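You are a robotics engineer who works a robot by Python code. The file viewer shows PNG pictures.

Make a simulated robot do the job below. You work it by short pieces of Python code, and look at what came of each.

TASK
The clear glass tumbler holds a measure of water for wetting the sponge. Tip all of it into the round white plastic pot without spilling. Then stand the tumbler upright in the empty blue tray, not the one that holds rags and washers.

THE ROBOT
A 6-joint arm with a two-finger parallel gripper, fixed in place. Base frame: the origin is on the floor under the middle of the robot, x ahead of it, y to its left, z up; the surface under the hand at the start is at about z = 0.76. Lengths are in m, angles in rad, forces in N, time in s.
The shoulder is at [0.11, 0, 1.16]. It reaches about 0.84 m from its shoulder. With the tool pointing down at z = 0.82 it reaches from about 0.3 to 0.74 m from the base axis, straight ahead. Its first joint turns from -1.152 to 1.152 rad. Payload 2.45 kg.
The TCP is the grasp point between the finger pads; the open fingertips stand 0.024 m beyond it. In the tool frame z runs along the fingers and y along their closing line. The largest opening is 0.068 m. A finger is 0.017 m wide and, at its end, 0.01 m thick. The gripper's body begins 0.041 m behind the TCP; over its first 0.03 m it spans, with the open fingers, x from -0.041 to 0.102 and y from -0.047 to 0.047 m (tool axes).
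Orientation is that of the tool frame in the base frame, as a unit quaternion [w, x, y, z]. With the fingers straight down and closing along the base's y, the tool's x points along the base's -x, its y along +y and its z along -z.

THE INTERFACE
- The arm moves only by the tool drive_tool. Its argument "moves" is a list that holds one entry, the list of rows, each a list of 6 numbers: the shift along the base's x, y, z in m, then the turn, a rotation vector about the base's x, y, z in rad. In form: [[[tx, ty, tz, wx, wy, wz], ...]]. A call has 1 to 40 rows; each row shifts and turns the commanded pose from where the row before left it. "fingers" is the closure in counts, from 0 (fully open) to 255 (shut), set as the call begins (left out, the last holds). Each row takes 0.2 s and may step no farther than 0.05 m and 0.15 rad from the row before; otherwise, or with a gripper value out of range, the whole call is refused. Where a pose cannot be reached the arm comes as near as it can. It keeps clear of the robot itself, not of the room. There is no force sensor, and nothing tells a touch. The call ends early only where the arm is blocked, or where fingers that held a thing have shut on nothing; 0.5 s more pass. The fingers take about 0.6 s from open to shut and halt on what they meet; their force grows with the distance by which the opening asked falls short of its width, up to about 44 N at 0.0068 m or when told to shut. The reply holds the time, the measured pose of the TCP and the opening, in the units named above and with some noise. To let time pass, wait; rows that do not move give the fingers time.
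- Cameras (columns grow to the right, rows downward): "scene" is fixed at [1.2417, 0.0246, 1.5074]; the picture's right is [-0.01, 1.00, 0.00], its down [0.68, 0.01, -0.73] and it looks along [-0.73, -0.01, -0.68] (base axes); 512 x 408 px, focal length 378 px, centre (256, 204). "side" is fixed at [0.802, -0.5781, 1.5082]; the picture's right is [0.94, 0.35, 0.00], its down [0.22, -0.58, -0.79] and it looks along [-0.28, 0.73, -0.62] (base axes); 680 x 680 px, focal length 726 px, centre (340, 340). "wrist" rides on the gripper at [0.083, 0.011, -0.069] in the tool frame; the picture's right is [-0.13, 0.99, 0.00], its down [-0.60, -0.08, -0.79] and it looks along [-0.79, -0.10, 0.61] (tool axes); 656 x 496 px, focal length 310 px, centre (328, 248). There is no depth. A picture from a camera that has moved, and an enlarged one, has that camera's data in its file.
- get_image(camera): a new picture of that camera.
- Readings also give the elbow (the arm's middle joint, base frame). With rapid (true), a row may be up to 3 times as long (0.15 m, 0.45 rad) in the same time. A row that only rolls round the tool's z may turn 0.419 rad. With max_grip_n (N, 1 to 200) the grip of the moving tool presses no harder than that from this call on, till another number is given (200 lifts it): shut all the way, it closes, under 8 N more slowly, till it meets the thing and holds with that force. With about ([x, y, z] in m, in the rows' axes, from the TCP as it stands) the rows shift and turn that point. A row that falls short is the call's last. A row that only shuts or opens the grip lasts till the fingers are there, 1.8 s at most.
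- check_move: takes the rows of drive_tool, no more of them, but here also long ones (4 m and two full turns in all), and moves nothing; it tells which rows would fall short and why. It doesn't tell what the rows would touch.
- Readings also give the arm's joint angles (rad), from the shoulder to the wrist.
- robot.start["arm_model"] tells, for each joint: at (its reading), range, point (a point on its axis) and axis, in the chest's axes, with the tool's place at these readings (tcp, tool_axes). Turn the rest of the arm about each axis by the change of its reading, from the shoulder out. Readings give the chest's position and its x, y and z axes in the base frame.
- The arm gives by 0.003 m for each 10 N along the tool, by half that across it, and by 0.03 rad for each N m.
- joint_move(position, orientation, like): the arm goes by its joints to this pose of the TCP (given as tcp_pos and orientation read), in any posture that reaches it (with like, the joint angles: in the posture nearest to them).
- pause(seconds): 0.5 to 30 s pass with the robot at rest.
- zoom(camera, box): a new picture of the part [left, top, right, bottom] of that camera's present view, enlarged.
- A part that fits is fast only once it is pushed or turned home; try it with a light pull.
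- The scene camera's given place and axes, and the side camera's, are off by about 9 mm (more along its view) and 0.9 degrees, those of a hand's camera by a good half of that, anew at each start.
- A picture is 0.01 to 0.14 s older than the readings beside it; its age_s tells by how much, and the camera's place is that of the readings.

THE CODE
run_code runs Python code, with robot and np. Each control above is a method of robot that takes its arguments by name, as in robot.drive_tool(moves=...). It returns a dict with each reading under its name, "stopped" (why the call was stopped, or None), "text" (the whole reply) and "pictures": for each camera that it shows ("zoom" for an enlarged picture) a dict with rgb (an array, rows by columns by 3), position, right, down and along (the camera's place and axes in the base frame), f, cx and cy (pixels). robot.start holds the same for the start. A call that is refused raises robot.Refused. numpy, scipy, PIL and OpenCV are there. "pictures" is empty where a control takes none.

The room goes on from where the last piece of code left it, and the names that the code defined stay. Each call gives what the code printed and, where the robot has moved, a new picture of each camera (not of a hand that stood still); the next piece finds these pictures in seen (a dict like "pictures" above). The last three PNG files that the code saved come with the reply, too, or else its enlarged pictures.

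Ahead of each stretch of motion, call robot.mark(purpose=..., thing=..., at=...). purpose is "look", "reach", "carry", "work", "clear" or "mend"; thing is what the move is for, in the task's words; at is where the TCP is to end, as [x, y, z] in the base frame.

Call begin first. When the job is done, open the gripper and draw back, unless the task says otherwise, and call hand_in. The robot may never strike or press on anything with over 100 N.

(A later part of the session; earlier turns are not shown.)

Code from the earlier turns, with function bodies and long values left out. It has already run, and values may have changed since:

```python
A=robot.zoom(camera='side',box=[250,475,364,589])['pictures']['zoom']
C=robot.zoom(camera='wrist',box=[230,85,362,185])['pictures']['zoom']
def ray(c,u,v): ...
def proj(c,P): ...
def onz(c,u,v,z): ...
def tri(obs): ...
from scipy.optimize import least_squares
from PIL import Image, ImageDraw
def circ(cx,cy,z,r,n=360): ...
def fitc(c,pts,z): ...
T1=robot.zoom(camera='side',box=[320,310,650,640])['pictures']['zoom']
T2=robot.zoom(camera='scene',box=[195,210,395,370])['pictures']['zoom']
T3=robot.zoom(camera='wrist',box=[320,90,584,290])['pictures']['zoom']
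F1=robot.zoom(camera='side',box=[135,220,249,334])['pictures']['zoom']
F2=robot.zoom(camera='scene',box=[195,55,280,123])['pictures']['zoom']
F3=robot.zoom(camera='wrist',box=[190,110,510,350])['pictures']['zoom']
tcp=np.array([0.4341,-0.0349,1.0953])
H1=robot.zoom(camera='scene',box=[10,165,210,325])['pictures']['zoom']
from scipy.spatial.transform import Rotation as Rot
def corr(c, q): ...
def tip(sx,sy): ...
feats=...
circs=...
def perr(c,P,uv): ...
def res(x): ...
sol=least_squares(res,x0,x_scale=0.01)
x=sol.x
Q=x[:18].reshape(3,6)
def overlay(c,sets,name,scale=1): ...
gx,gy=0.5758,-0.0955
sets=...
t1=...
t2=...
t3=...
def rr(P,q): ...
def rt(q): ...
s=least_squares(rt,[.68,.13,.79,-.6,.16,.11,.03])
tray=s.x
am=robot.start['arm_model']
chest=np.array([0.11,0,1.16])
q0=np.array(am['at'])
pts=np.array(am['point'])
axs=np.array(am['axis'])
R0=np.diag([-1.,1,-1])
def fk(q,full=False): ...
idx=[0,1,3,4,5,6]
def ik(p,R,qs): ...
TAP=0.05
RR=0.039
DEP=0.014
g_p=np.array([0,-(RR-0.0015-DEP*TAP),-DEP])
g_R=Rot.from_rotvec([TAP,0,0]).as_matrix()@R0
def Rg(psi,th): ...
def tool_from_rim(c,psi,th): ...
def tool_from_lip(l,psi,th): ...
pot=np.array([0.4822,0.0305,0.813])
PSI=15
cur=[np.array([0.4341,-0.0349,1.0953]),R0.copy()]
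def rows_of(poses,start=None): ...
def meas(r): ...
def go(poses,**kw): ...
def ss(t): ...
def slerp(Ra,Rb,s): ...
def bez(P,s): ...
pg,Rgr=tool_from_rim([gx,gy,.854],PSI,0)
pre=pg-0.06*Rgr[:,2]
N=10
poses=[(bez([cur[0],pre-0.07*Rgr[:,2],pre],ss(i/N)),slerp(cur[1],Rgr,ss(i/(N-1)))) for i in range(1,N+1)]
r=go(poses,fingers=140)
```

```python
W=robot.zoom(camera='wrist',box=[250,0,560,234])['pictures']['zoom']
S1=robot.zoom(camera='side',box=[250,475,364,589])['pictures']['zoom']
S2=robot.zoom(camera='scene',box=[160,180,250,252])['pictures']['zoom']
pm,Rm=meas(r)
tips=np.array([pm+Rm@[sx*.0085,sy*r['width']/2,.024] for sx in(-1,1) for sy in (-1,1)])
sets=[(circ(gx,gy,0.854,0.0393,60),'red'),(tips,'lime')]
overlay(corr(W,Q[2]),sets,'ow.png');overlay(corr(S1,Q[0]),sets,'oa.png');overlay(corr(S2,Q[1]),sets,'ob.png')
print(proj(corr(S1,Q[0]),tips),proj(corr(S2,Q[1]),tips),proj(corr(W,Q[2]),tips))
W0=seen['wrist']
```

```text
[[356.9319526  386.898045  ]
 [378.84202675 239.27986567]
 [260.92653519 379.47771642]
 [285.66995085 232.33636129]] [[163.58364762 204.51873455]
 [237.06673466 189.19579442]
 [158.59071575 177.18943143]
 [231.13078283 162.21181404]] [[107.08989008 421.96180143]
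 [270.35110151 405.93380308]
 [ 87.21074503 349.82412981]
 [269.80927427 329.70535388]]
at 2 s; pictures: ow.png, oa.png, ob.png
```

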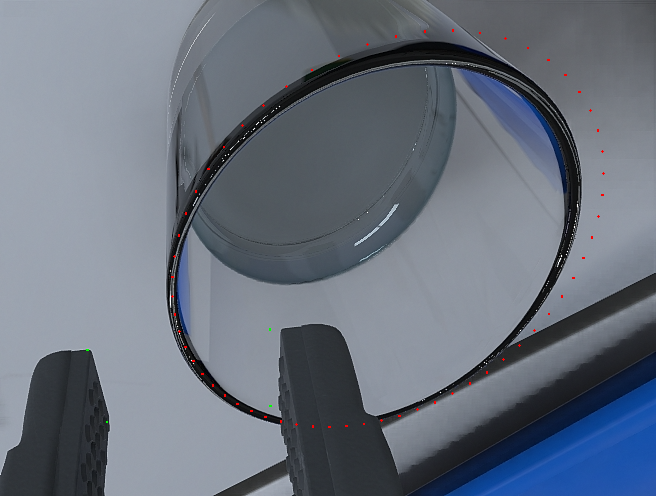

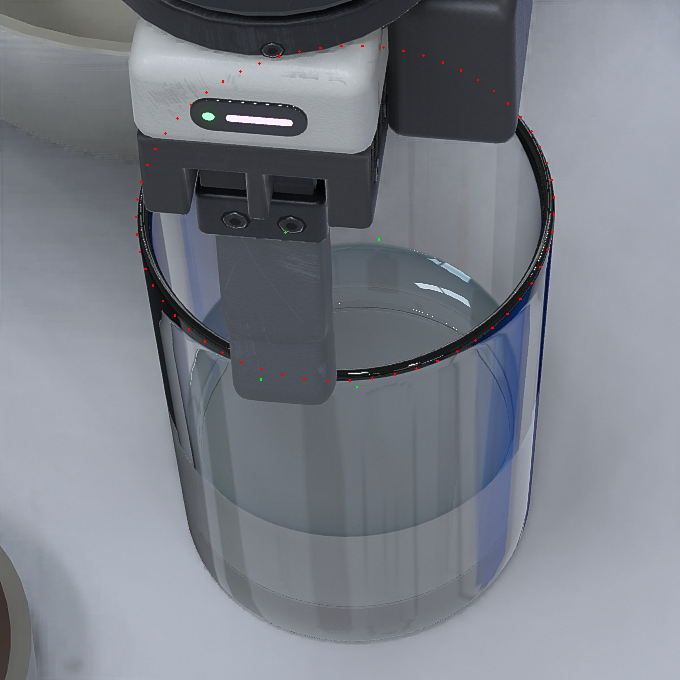

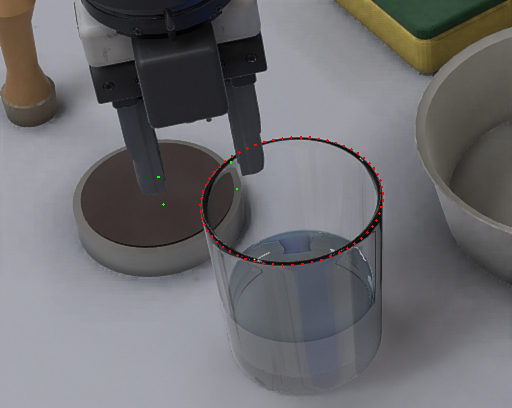

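```python
rimW=[(167,290),(175,220),(215,152),(290,85),(430,40),(520,70),(567,125),(581,195),(560,280),(505,350),(430,400),(250,416),(190,366)]
circs['rim'][0].append((2,W,rimW))
feats['stick'].append((2,W0,(246,201)))
feats['e2']=[(1,H1,(355,329)),(2,W0,(205,228))]
feats['e3']=[(1,H1,(318,356)),(2,W0,(183,244))]
P0=(tcp,R0,0.068);P1=(pm,Rm,0.0309)
# sx here is along the tool's x
kn=[(0,F1,(329,572),P0,-1,-1),(0,F1,(440,347),P0,1,1),(0,F1,(520,364),P0,-1,1),
 (1,F2,(158,320),P0,-1,-1),(1,F2,(335,321),P0,-1,1),(1,F2,(162,298),P0,1,-1),
 (2,F3,(111,126),P0,1,-1),(2,F3,(138,190),P0,-1,-1),(2,F3,(503,84),P0,1,1),(2,F3,(493,155),P0,-1,1),
 (2,W,(90,350),P1,1,-1),(2,W,(109,420),P1,-1,-1),(2,W,(281,329),P1,1,1),(2,W,(279,404),P1,-1,1),
 (1,S2,(165,191),P1,-1,-1),(1,S2,(241,175),P1,-1,1),(0,S1,(337,383),P1,-1,-1)]
def res2(x):
    Q=x[:18].reshape(3,6);r=[];fg=x[-3:]
    for i in range(3):
        s=0.6 if i==2 else 1
        r+=list(Q[i]/(s*np.array([.005,.005,.009,.009,.009,.009])))
    r+=list((fg-[.0085,0.001,.024])/[.001,.002,.0007])
    for i,c,uv,(p,R,w),sx,sy in kn:
        P=p+R@[sx*fg[0],sy*(w/2+fg[1]),fg[2]]
        r+=list(perr(corr(c,Q[i]),P,uv)/(0.0004 if i==2 else 0.0008))
    k=18
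    for n,o in feats.items():
        P=x[k:k+3];k+=3
        for i,c,uv in o: r+=list(perr(corr(c,Q[i]),P,uv)/(0.003 if n=='scr' else 0.001))
    for n,(o,_,s) in circs.items():
        q=x[k:k+4];k+=4
        for i,c,pp in o:
            cc=corr(c,Q[i])
            P=np.array([onz(cc,u,v,q[2]) for u,v in pp])
            r+=list((np.hypot(P[:,0]-q[0],P[:,1]-q[1])-q[3])/s)
    return np.array(r)
def solve():
    global Q,sol,x
    X0=[tri([(c,*uv) for _,c,uv in o])[0] for o in feats.values()]
    x0=np.concatenate([np.zeros(18),np.ravel(X0),np.ravel([v[1] for v in circs.values()]),[.0085,.001,.024]])
    sol=least_squares(res2,x0,x_scale=0.01)
    x=sol.x;Q=x[:18].reshape(3,6);print(Q.round(4),x[-3:].round(4),2*sol.cost,len(sol.fun)-len(x))
    sd=np.sqrt(np.diag(np.linalg.inv(sol.jac.T@sol.jac)))
    k=18
    for n in feats: print(n,x[k:k+3].round(4),sd[k:k+3].round(4));k+=3
    for n in circs: print(n,x[k:k+4].round(4),sd[k:k+4].round(4));k+=4
    print(sol.fun.round(1))
solve()
```

```text
[[ 0.0018 -0.004  -0.0039  0.0016 -0.0043 -0.0006]
 [-0.0009 -0.0013 -0.0069  0.0029 -0.003  -0.0079]
 [-0.0035  0.0034  0.0051 -0.0031  0.0014 -0.002 ]] [0.0081 0.0009 0.0242] 97.18758865012569 120
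c2 [0.4915 0.192  0.7598] [0.0017 0.0014 0.0021]
c1 [0.4828 0.1852 0.7583] [0.0017 0.0014 0.0021]
stick [ 0.7105 -0.1881  0.7623] [0.0007 0.0006 0.0012]
s1 [ 0.5458 -0.3625  0.765 ] [0.001  0.0011 0.0016]
s2 [ 0.5748 -0.3916  0.7643] [0.001  0.0011 0.0016]
s3 [ 0.6183 -0.4353  0.7634] [0.0011 0.0011 0.0017]
y1 [ 0.4897 -0.4054  0.7642] [0.0009 0.0012 0.0017]
y2 [ 0.5296 -0.4452  0.7627] [0.001  0.0013 0.0017]
y3 [ 0.5678 -0.4832  0.7628] [0.0011 0.0013 0.0017]
stamp [ 0.4238 -0.2546  0.8463] [0.0007 0.0008 0.0013]
scr [0.6996 0.3961 0.7627] [0.0033 0.0044 0.0052]
e2 [ 0.7515 -0.2299  0.7619] [0.0011 0.0008 0.0014]
e3 [ 0.7797 -0.2566  0.7612] [0.0011 0.0008 0.0014]
rim [ 0.5785 -0.0962  0.8508  0.04  ] [0.0003 0.0002 0.0008 0.0001]
base [ 0.579  -0.0961  0.7598  0.0352] [0.0005 0.0004 0.0013 0.0005]
pot [0.4832 0.0314 0.8091 0.0804] [0.0006 0.0005 0.0009 0.0002]
wat [ 0.5781 -0.096   0.7951  0.0354] [0.0007 0.0007 0.0012 0.0005]
[ 0.4 -0.8 -0.4  0.2 -0.5 -0.1 -0.2 -0.3 -0.8  0.3 -0.3 -0.9 -1.2  1.1
  0.9 -0.6  0.3 -0.4 -0.4 -0.1  0.3 -0.2 -0.1  0.6 -0.3  0.  -0.2  0.5
 -0.9  0.8 -0.3  0.2 -0.   0.3 -0.8  0.5 -0.5  2.1 -0.5  0.9  0.4 -1.1
  0.6 -1.5 -0.3 -2.1  0.9 -1.6 -0.5  0.1  1.6  0.   1.9  0.8 -2.9 -0.
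 -0.  -0.   0.  -0.2 -0.4 -0.2  0.4 -0.  -0.2  0.5  0.2 -0.2  0.5 -0.3
 -0.4  0.   0.  -0.   0.   0.4  0.3 -0.4  0.2  0.1  0.1 -0.2  0.1  0.1
  0.1 -0.1  0.1  0.4  0.4 -0.5  0.3 -0.  -0.   0.  -0.  -0.3  0.4  0.3
 -0.4  0.3  0.2 -0.2 -0.5 -0.3  0.5  0.4  0.1 -0.4  0.1  0.5  0.2 -0.4
  0.1 -1.4 -0.6  0.5 -0.6 -0.1 -0.2 -0.3  0.   0.6 -0.1  0.6 -0.8 -1.8
  0.7  0.  -1.4  1.6  1.   1.1  1.8 -0.8 -1.7 -1.3  1.6  1.4 -0.2  1.1
 -1.1  1.2  0.8 -0.3 -0.3  0.8  0.8 -0.3 -0.9 -0.9 -0.2  0.6  0.8 -0.7
  0.1 -0.2 -0.4  0.  -0.9 -0.   0.2  0.9 -0.9  0.8 -1.1 -0.9 -0.  -0.6
  0.3  1.4  0.4 -0.6 -0.2  1.1 -0.8  0.   0.1 -0.3  0.4  0.9  0.3 -0.
 -0.   0.   0.1 -0.5  0.1 -0.2 -0.3 -0.2 -0.4  0.1  0.3  0.4 -0.3 -0.4]
at 2 s; pictures: none, as the robot has not moved
```

```python
gx,gy,gz=0.5775,-0.0962,0.8508;RR=0.040;HH=0.091;DEP=0.014
pot=np.array([0.4832,0.0314,0.809])
g_p=np.array([0,-(RR-0.0017-DEP*TAP),-DEP])
pg,Rgr=tool_from_rim([gx,gy,gz],PSI,0)
N=6
poses=[(cur[0]+(pg-cur[0])*ss(i/N),Rgr) for i in range(1,N+1)]
robot.mark(purpose='reach',thing='clear glass tumbler',at=pg.tolist())
r=go(poses)
Wb=robot.get_image(camera='wrist')['pictures']['wrist']
S1b=robot.zoom(camera='side',box=[250,475,364,589])['pictures']['zoom']
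S2b=robot.zoom(camera='scene',box=[160,180,250,252])['pictures']['zoom']
pm2,Rm2=meas(r)
tips=np.array([pm2+Rm2@[sx*.0081,sy*(r['width']/2+.001),.024] for sx in(-1,1) for sy in (-1,1)])
sets=[(circ(0.5785,gy,gz,0.04,90),'red'),(tips,'lime')]
overlay(corr(Wb,Q[2]),sets,'ow.png');overlay(corr(S1b,Q[0]),sets,'oa.png');overlay(corr(S2b,Q[1]),sets,'ob.png')
```

```text
t 4.1 stopped None tcp [ 0.5873 -0.1331  0.8366] err [ 0.0001 -0.0006 -0.0002] [-0.0032 -0.0031  0.005 ] w 0.0311 [0.284, 1.068, 0.0, 1.51, 0.072, 0.59, -0.609]
at 4 s; pictures: scene, wrist, side, ow.png, oa.png, ob.png
```

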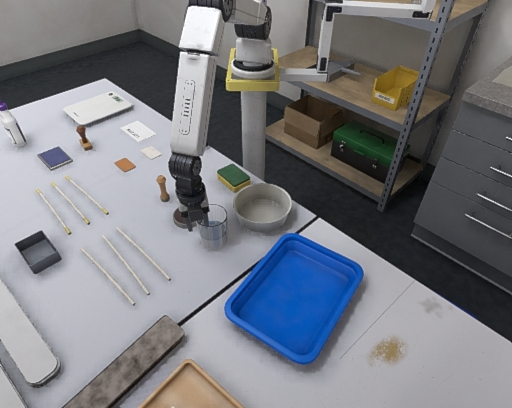

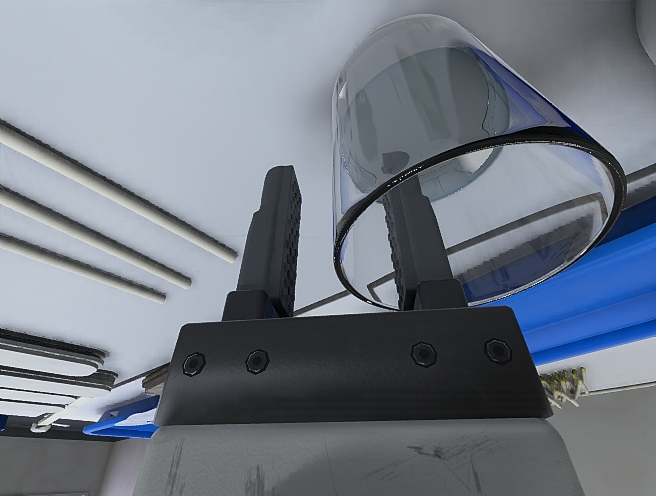

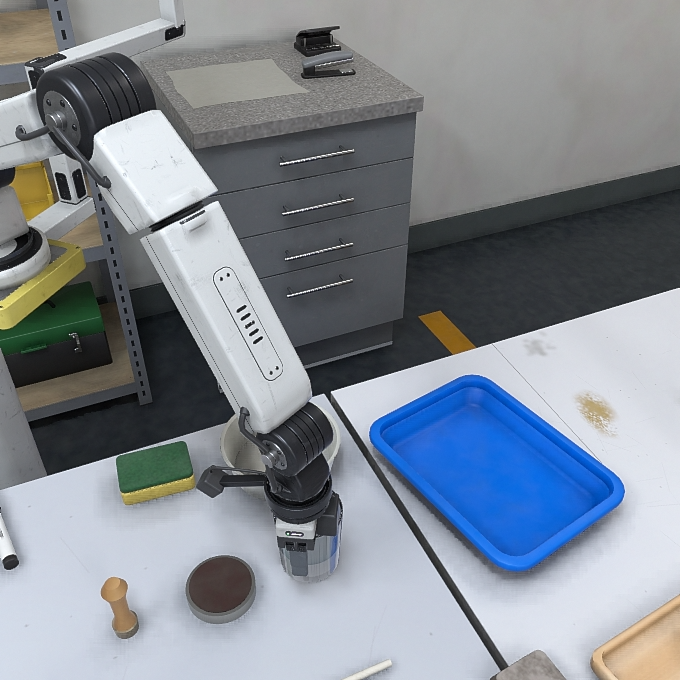

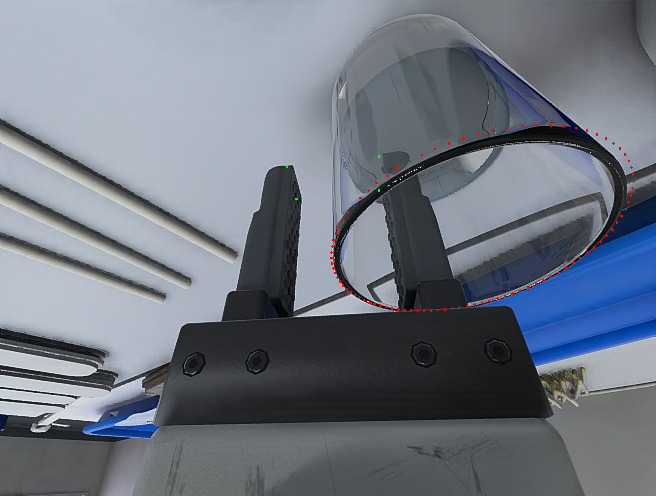

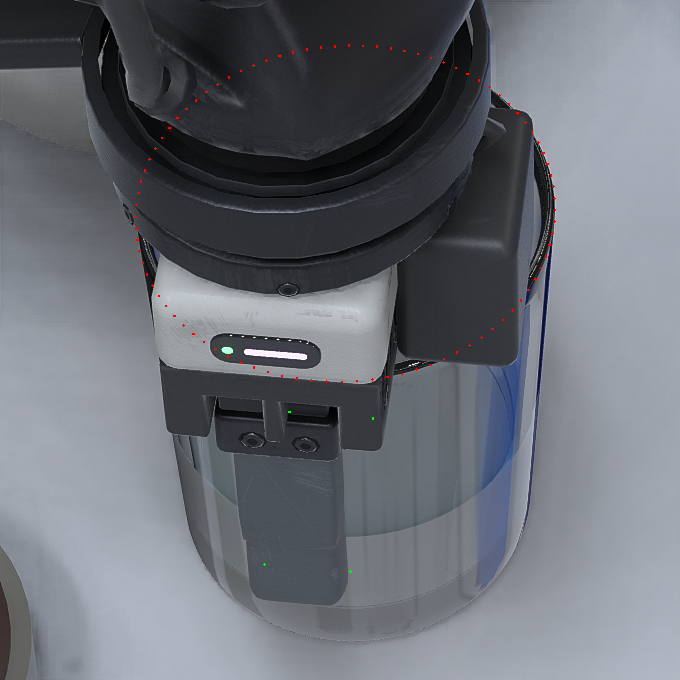

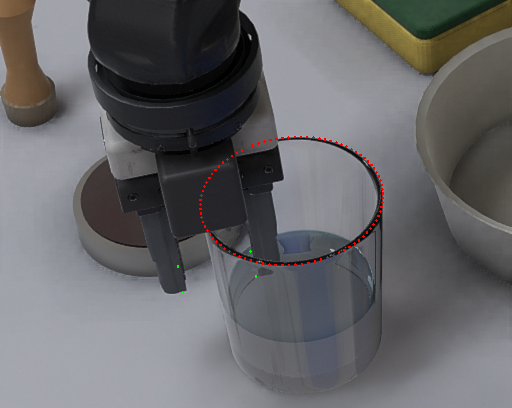

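```python
r=go([(cur[0].copy(),cur[1].copy())],fingers=255,max_grip_n=40)
rc=r
Wc=robot.get_image(camera='wrist')['pictures']['wrist']
S2c=robot.zoom(camera='scene',box=[160,180,250,252])['pictures']['zoom']
Image.fromarray(Wc['rgb']).save('wc.png');Image.fromarray(S2c['rgb']).save('s2c.png')
if r['width']<0.008:
    c1=np.array([gx-0.004,gy+0.002,gz+0.045])
    N=5
    poses=[tool_from_rim(bez([[gx,gy,gz],[gx,gy,gz+0.025],c1],ss(i/N)),PSI,0) for i in range(1,N+1)]
    robot.mark(purpose='carry',thing='clear glass tumbler',at=poses[-1][0].tolist())
    r=go(poses)
    S2d=robot.zoom(camera='scene',box=[160,170,260,250])['pictures']['zoom']
    overlay(corr(S2d,Q[1]),[(circ(*c1,0.04,60),'red'),(circ(c1[0],c1[1],c1[2]-HH,0.0352,60),'lime')],'s2d.png')
```

```text
t 4.7 stopped None tcp [ 0.5874 -0.1333  0.8368] err [ 0.0002 -0.0008  0.    ] [-0.0015 -0.0008  0.003 ] w 0.0039 [0.284, 1.068, 0.0, 1.506, 0.073, 0.595, -0.609]
t 6.2 stopped None tcp [ 0.5826 -0.1321  0.8823] err [-0.0006 -0.0016  0.0005] [-0.0012 -0.0028  0.005 ] w 0.0039 [0.286, 0.948, 0.0, 1.578, 0.07, 0.642, -0.607]
at 6 s; pictures: scene, wrist, side, wc.png, s2c.png, s2d.png
```

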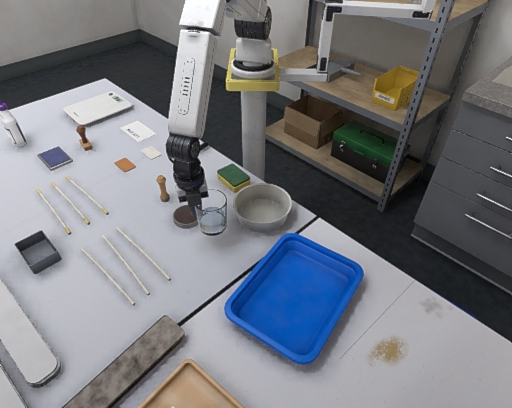

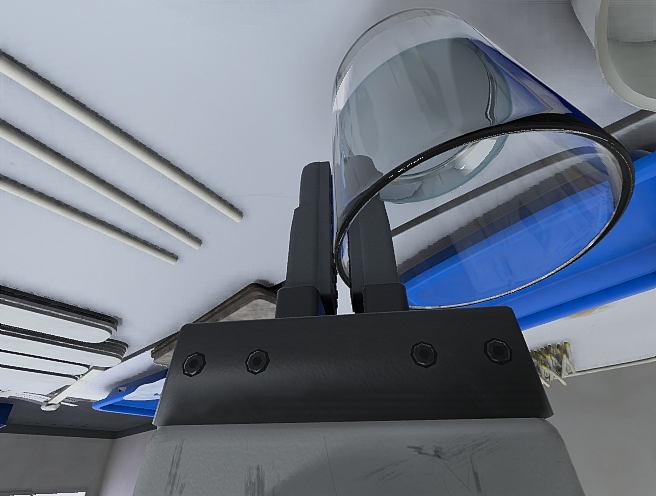

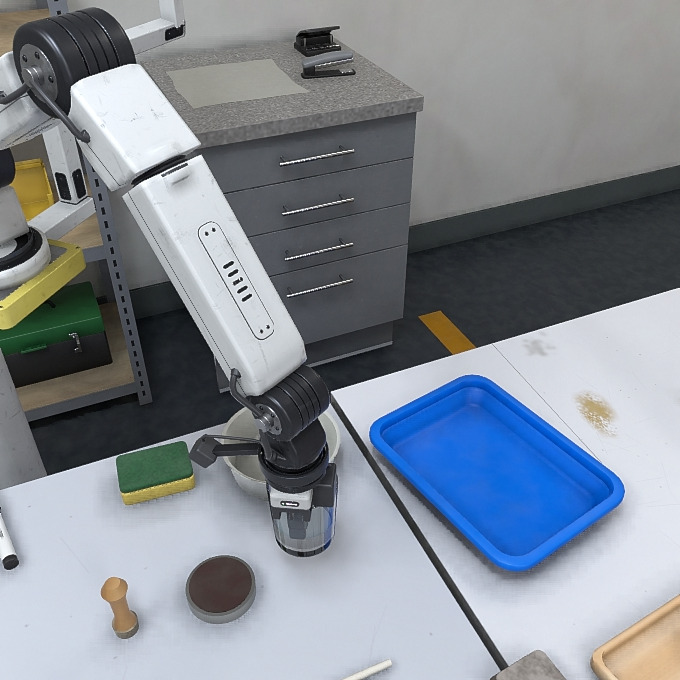

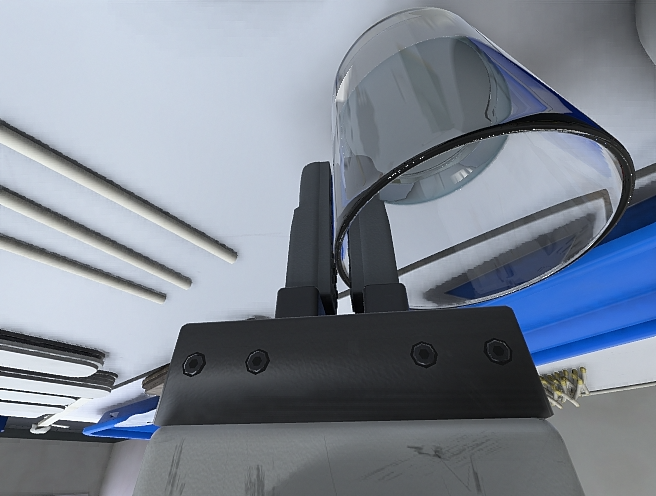

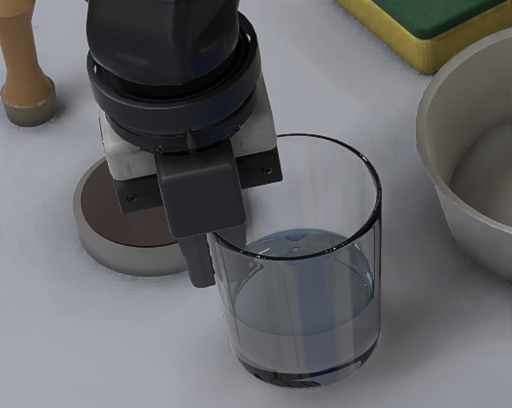

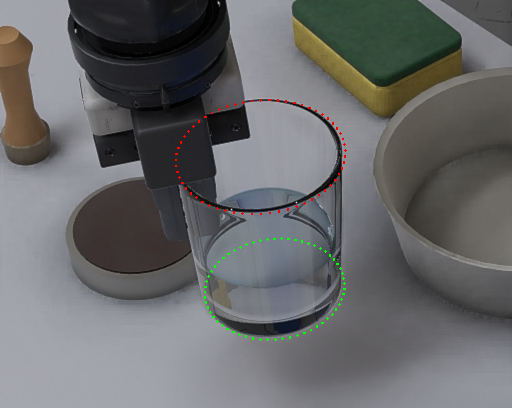

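```python
m=np.array([-np.sin(np.radians(PSI)),np.cos(np.radians(PSI)),0])
gl=np.concatenate([circ(0,0,-h,RR-h*TAP,48) for h in np.linspace(0,HH,24)])
potP=np.concatenate([circ(pot[0],pot[1],z,rr_,120) for z,rr_ in ((.809,.0805),(.809,.077),(.795,.077),(.78,.074))])
from scipy.spatial import cKDTree
kd=cKDTree(potP)
hand=np.concatenate([circ(0,0,z,0.05,36) for z in np.linspace(-.041,-.22,30)]+[circ(.083,.011,z,0.025,12) for z in (-.045,-.07,-.095)])
def clear(p,R):
    Rt=R@g_R.T;c=p-Rt@g_p
    Pg=gl@Rt.T+c;Ph=hand@R.T+p
    return kd.query(Pg)[0].min().round(4),kd.query(Ph)[0].min().round(4),Pg[:,2].min().round(3),Ph[:,2].min().round(3)
from scipy.interpolate import PchipInterpolator as PC
lz=PC([48,60,75,90,104],[.872,.856,.840,.832,.834]);lo=PC([48,75,104],[.032,.028,.022])
def pour(th):
    l=pot-lo(th)*m;l[2]=lz(th);return tool_from_lip(l,PSI,th)
for th in range(48,105,8): print(th,clear(*pour(th)),pour(th)[0].round(3))
pa=cur[0].copy();pb,Rb=pour(48);Ra=cur[1].copy()
N=16
carry=[(bez([pa,pa+[-.02,.005,.035],pb-0.035*m+[.015,0,.008],pb],ss(i/N)),slerp(Ra,Rb,ss(i/N)**1.3)) for i in range(1,N+1)]
for p,R in carry: print(p.round(3),clear(p,R))
rw=np.array(rows_of(carry));print(np.linalg.norm(rw[:,:3],axis=1).max(),np.linalg.norm(rw[:,3:],axis=1).max())
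print(robot.check_move(moves=[rows_of(carry+[pour(t) for t in range(52,105,4)])])['text'])
```

```text
48 (np.float64(0.0183), np.float64(0.1144), np.float64(0.814), np.float64(0.914)) [ 0.508 -0.06   0.92 ]
56 (np.float64(0.019), np.float64(0.1063), np.float64(0.814), np.float64(0.902)) [ 0.505 -0.052  0.917]
64 (np.float64(0.0189), np.float64(0.0961), np.float64(0.815), np.float64(0.891)) [ 0.503 -0.042  0.915]
72 (np.float64(0.0187), np.float64(0.0854), np.float64(0.819), np.float64(0.88)) [ 0.5   -0.032  0.912]
80 (np.float64(0.0205), np.float64(0.0763), np.float64(0.825), np.float64(0.871)) [ 0.497 -0.021  0.91 ]
88 (np.float64(0.024), np.float64(0.0601), np.float64(0.832), np.float64(0.863)) [ 0.494 -0.009  0.909]
96 (np.float64(0.0311), np.float64(0.0456), np.float64(0.832), np.float64(0.849)) [0.491 0.003 0.911]
104 (np.float64(0.0399), np.float64(0.0329), np.float64(0.834), np.float64(0.821)) [0.488 0.015 0.913]
[ 0.583 -0.13   0.883] (np.float64(0.0382), np.float64(0.1323), np.float64(0.806), np.float64(0.922))
[ 0.581 -0.13   0.886] (np.float64(0.0376), np.float64(0.1338), np.float64(0.808), np.float64(0.925))
[ 0.577 -0.128  0.891] (np.float64(0.0367), np.float64(0.1355), np.float64(0.811), np.float64(0.931))
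[ 0.573 -0.126  0.897] (np.float64(0.0356), np.float64(0.1369), np.float64(0.814), np.float64(0.936))
[ 0.568 -0.123  0.902] (np.float64(0.0346), np.float64(0.1374), np.float64(0.817), np.float64(0.94))
[ 0.561 -0.118  0.908] (np.float64(0.0333), np.float64(0.1371), np.float64(0.819), np.float64(0.942))
[ 0.554 -0.113  0.913] (np.float64(0.0318), np.float64(0.1359), np.float64(0.82), np.float64(0.943))
[ 0.547 -0.106  0.917] (np.float64(0.0301), np.float64(0.1338), np.float64(0.82), np.float64(0.942))
[ 0.539 -0.098  0.92 ] (np.float64(0.0283), np.float64(0.131), np.float64(0.82), np.float64(0.94))
[ 0.532 -0.09   0.922] (np.float64(0.0263), np.float64(0.1276), np.float64(0.819), np.float64(0.936))
[ 0.525 -0.083  0.923] (np.float64(0.0244), np.float64(0.1243), np.float64(0.818), np.float64(0.932))
[ 0.519 -0.075  0.923] (np.float64(0.0226), np.float64(0.1211), np.float64(0.817), np.float64(0.927))
[ 0.514 -0.069  0.922] (np.float64(0.0208), np.float64(0.1184), np.float64(0.816), np.float64(0.922))
[ 0.511 -0.064  0.921] (np.float64(0.0195), np.float64(0.1163), np.float64(0.815), np.float64(0.918))
[ 0.508 -0.061  0.921] (np.float64(0.0186), np.float64(0.1149), np.float64(0.815), np.float64(0.915))
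[ 0.508 -0.06   0.92 ] (np.float64(0.0183), np.float64(0.1144), np.float64(0.814), np.float64(0.914))
0.011060992519862417 0.08597280289056988
every row is in reach
at 6 s; pictures: scene, wrist, side
```

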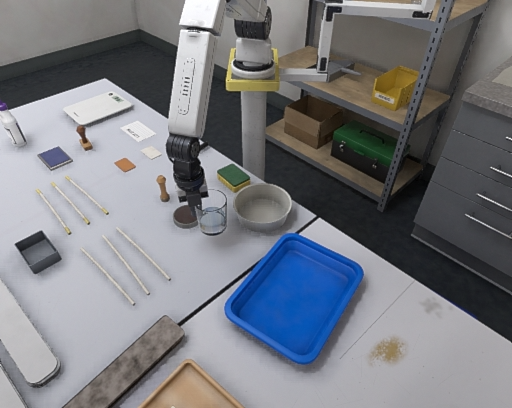

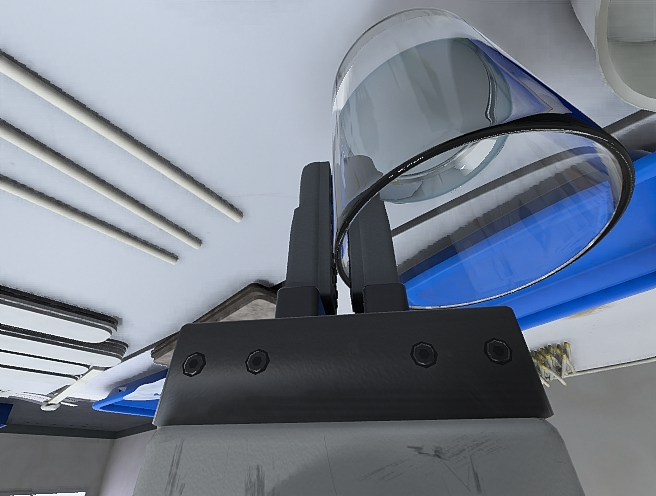

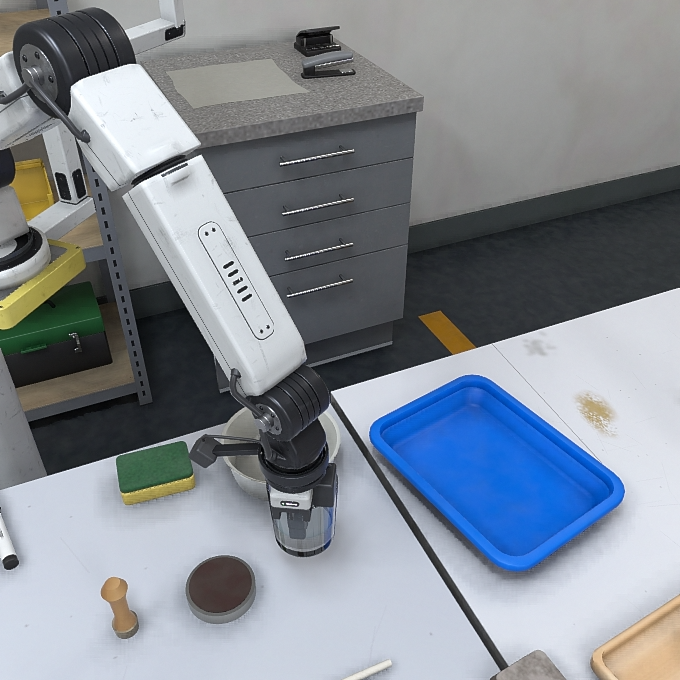

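```python
robot.mark(purpose='carry',thing='clear glass tumbler',at=pb.tolist())
r=go(carry)
def show(r,boxes=([190,370,400,580],[185,140,325,252])):
    p,R=meas(r);Rt=R@g_R.T;c=p-Rt@g_p
    lip=c+Rt@[0,RR,0]
    sets=[(circ(0,0,0,RR,40)@Rt.T+c,'red'),(circ(0,0,-HH,.0352,40)@Rt.T+c,'lime'),(np.array([[lip[0],lip[1],z] for z in np.linspace(.762,lip[2],8)]),'orange')]
    a=robot.zoom(camera='side',box=boxes[0])['pictures']['zoom'];b=robot.zoom(camera='scene',box=boxes[1])['pictures']['zoom']
    overlay(corr(a,Q[0]),sets,'oa.png');overlay(corr(b,Q[1]),sets,'ob.png')
    return a,b
_=show(r)
```

```text
t 9.7 stopped None tcp [ 0.508  -0.0596  0.9197] err [ 0.0004  0.0001 -0.0006] [ 0.0014 -0.0011  0.0015] w 0.0038 [-0.166, 0.777, 0.0, 2.07, -1.375, 0.801, 1.154]
at 10 s; pictures: scene, wrist, side, oa.png, ob.png
```

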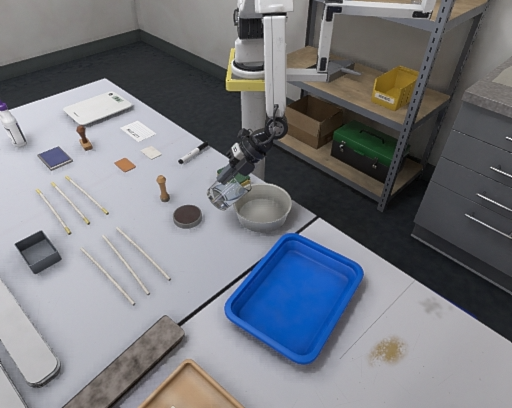

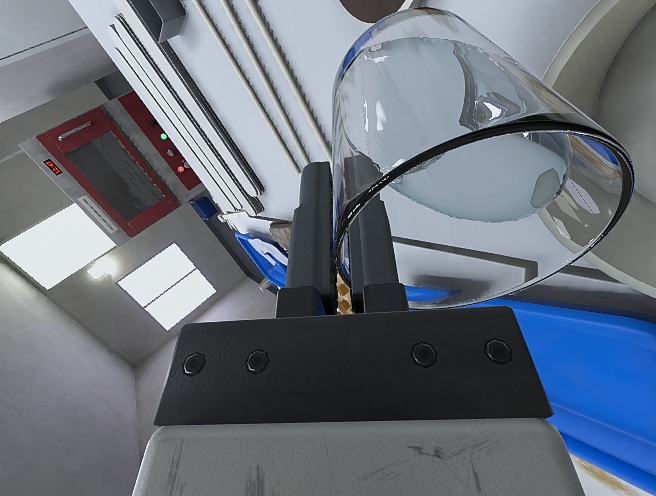

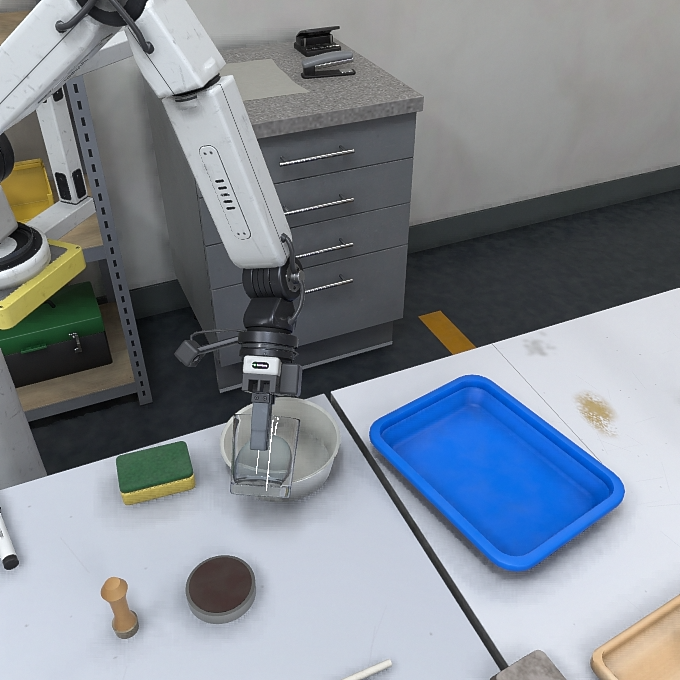

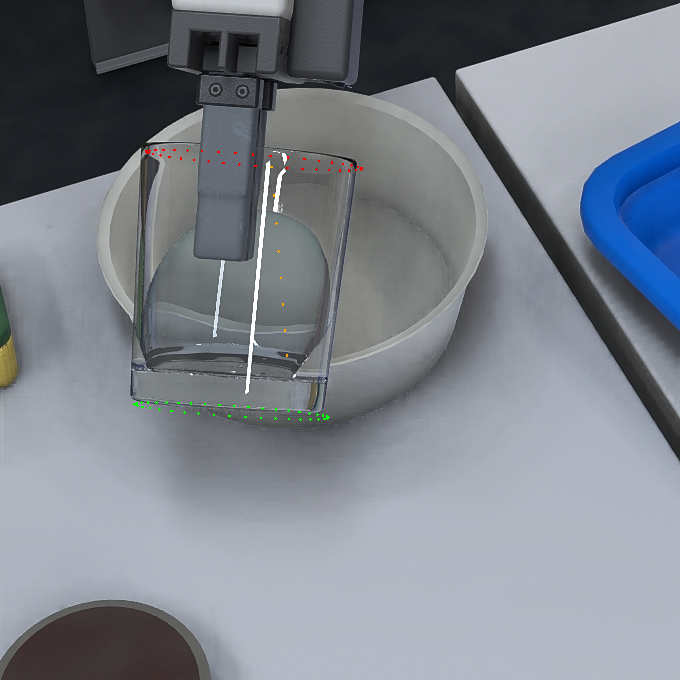

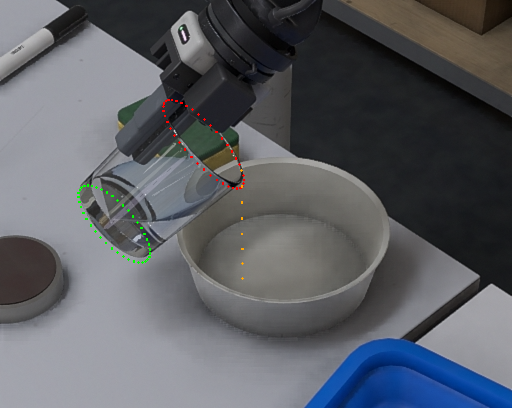

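```python
tt=PC([0,1,4,26,33,34],[48,49.5,56,90,103,104])
poses=[pour(float(tt(i))) for i in range(1,35)]
poses+=[poses[-1]]*5
robot.mark(purpose='work',thing='water from the tumbler into the round white plastic pot',at=poses[-1][0].tolist())
r=go(poses)
a=robot.zoom(camera='side',box=[190,330,400,540]);b=robot.zoom(camera='scene',box=[195,140,325,244]);c=robot.zoom(camera='wrist',box=[256,0,656,320])
```

```text
t 18.0 stopped None tcp [0.4868 0.0147 0.912 ] err [-0.0008 -0.0005 -0.0007] [-0.0012 -0.0018 -0.0008] w 0.0038 [-0.501, 1.302, 0.0, 1.728, -1.353, 1.791, 1.461]
at 18 s; pictures: scene, wrist, side, 044_zoom.png, 045_zoom.png, 046_zoom.png
```

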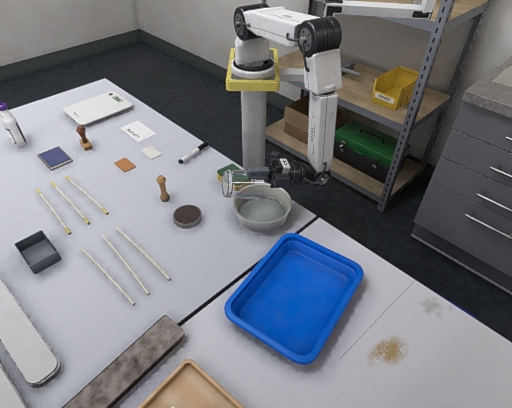

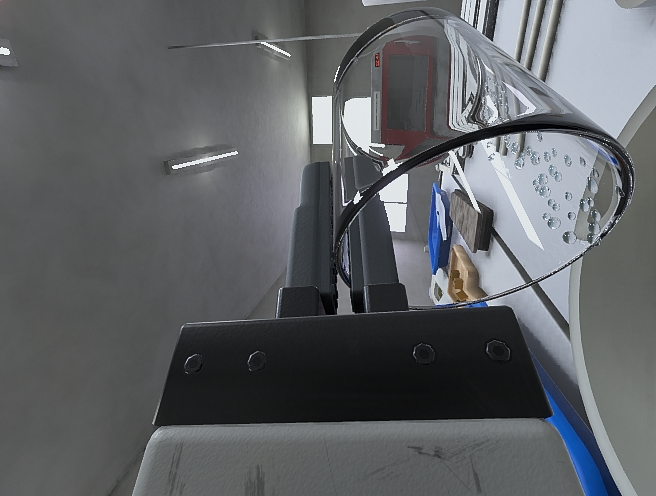

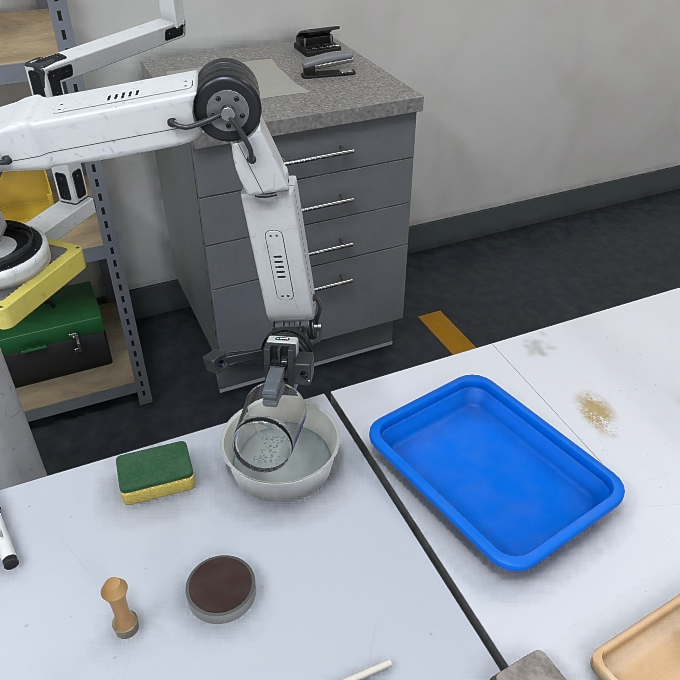

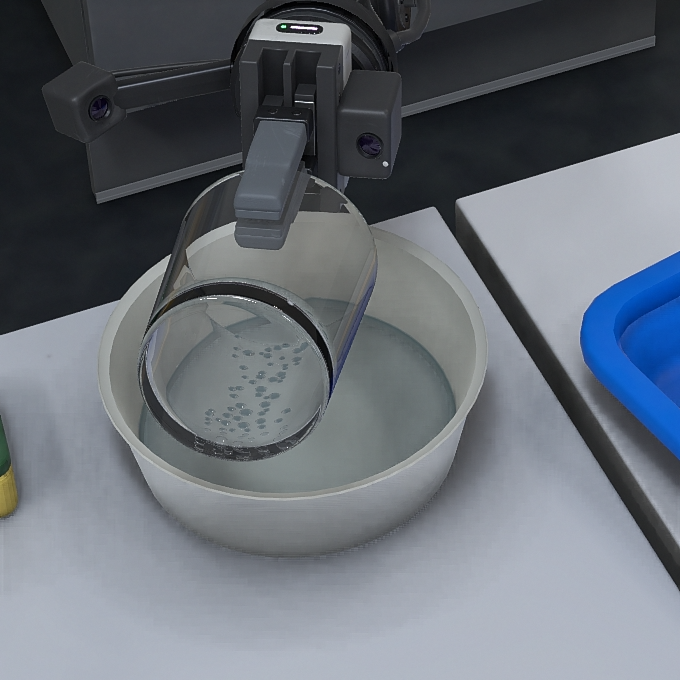

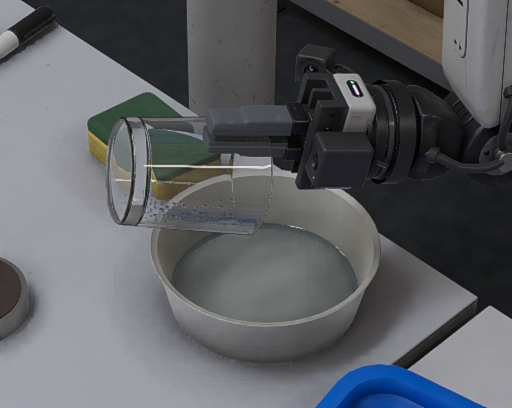

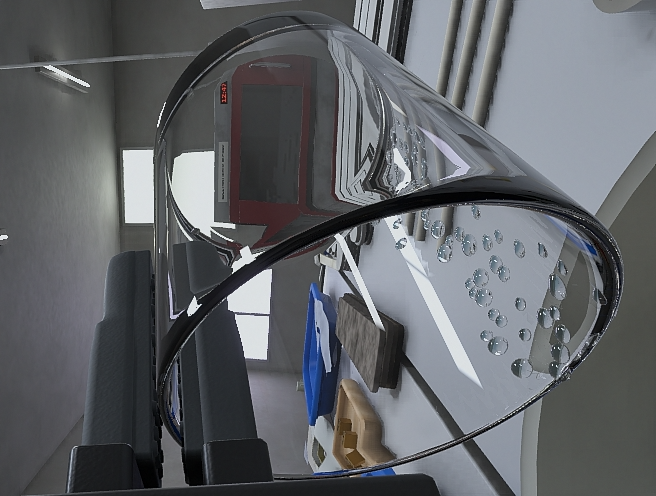

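```python
r=robot.pause(seconds=1.5)
c=robot.zoom(camera='wrist',box=[256,0,656,320])
b=robot.zoom(camera='scene',box=[210,160,300,232])
s=least_squares(rt,tray);tray=s.x;print(tray.round(4),np.abs(s.fun).max())
```

```text
[ 0.7534  0.1091  0.7942 -0.5853  0.1469  0.1124  0.0373] 0.003365205920412326
at 20 s; pictures: scene, wrist, side, 049_zoom.png, 050_zoom.png
```

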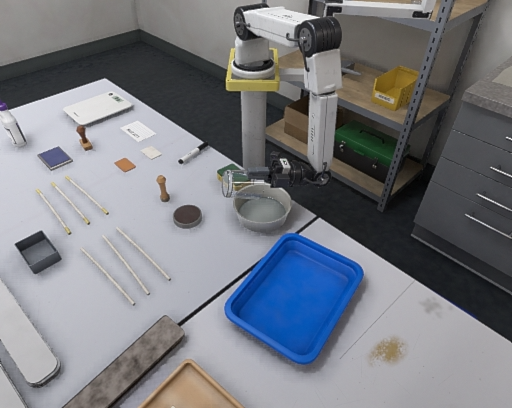

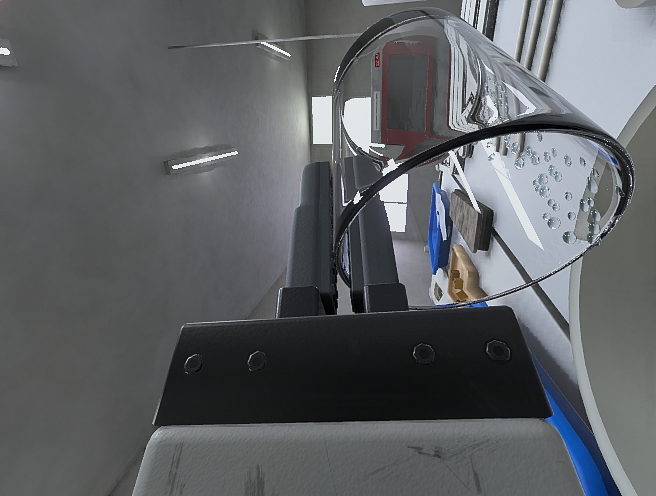

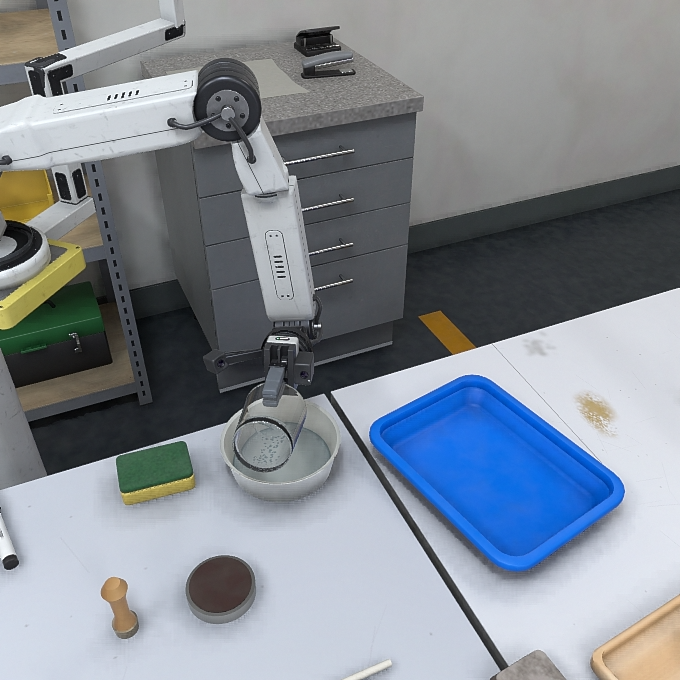

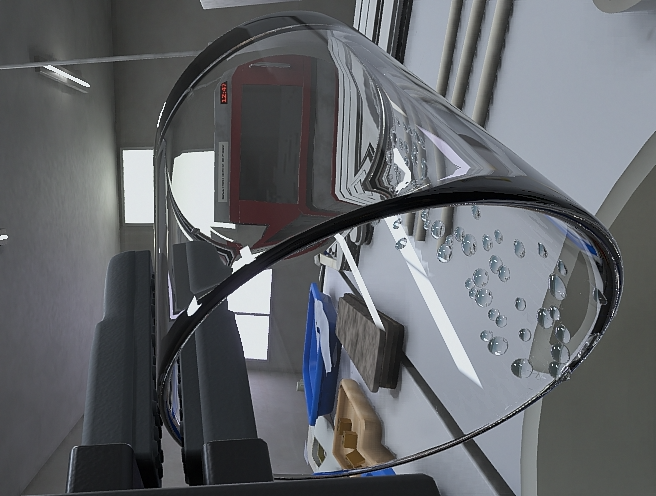

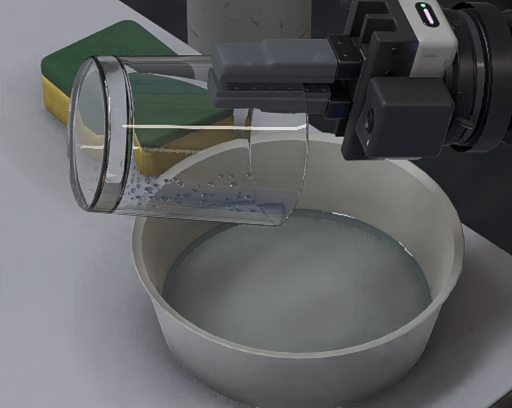

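```python
for nm,c in (('wb',Wb),('wc',Wc)):
    im=Image.fromarray(c['rgb']).crop((320,0,650,320)).resize((990,960),Image.BICUBIC);im.save(nm+'.png')
im=np.concatenate([S2b['rgb'][120:400,190:400],S2c['rgb'][120:400,190:400]],1)
Image.fromarray(im).resize((1260,840),Image.BICUBIC).save('sbc.png')
```

```text
at 20 s; pictures: wb.png, wc.png, sbc.png
```

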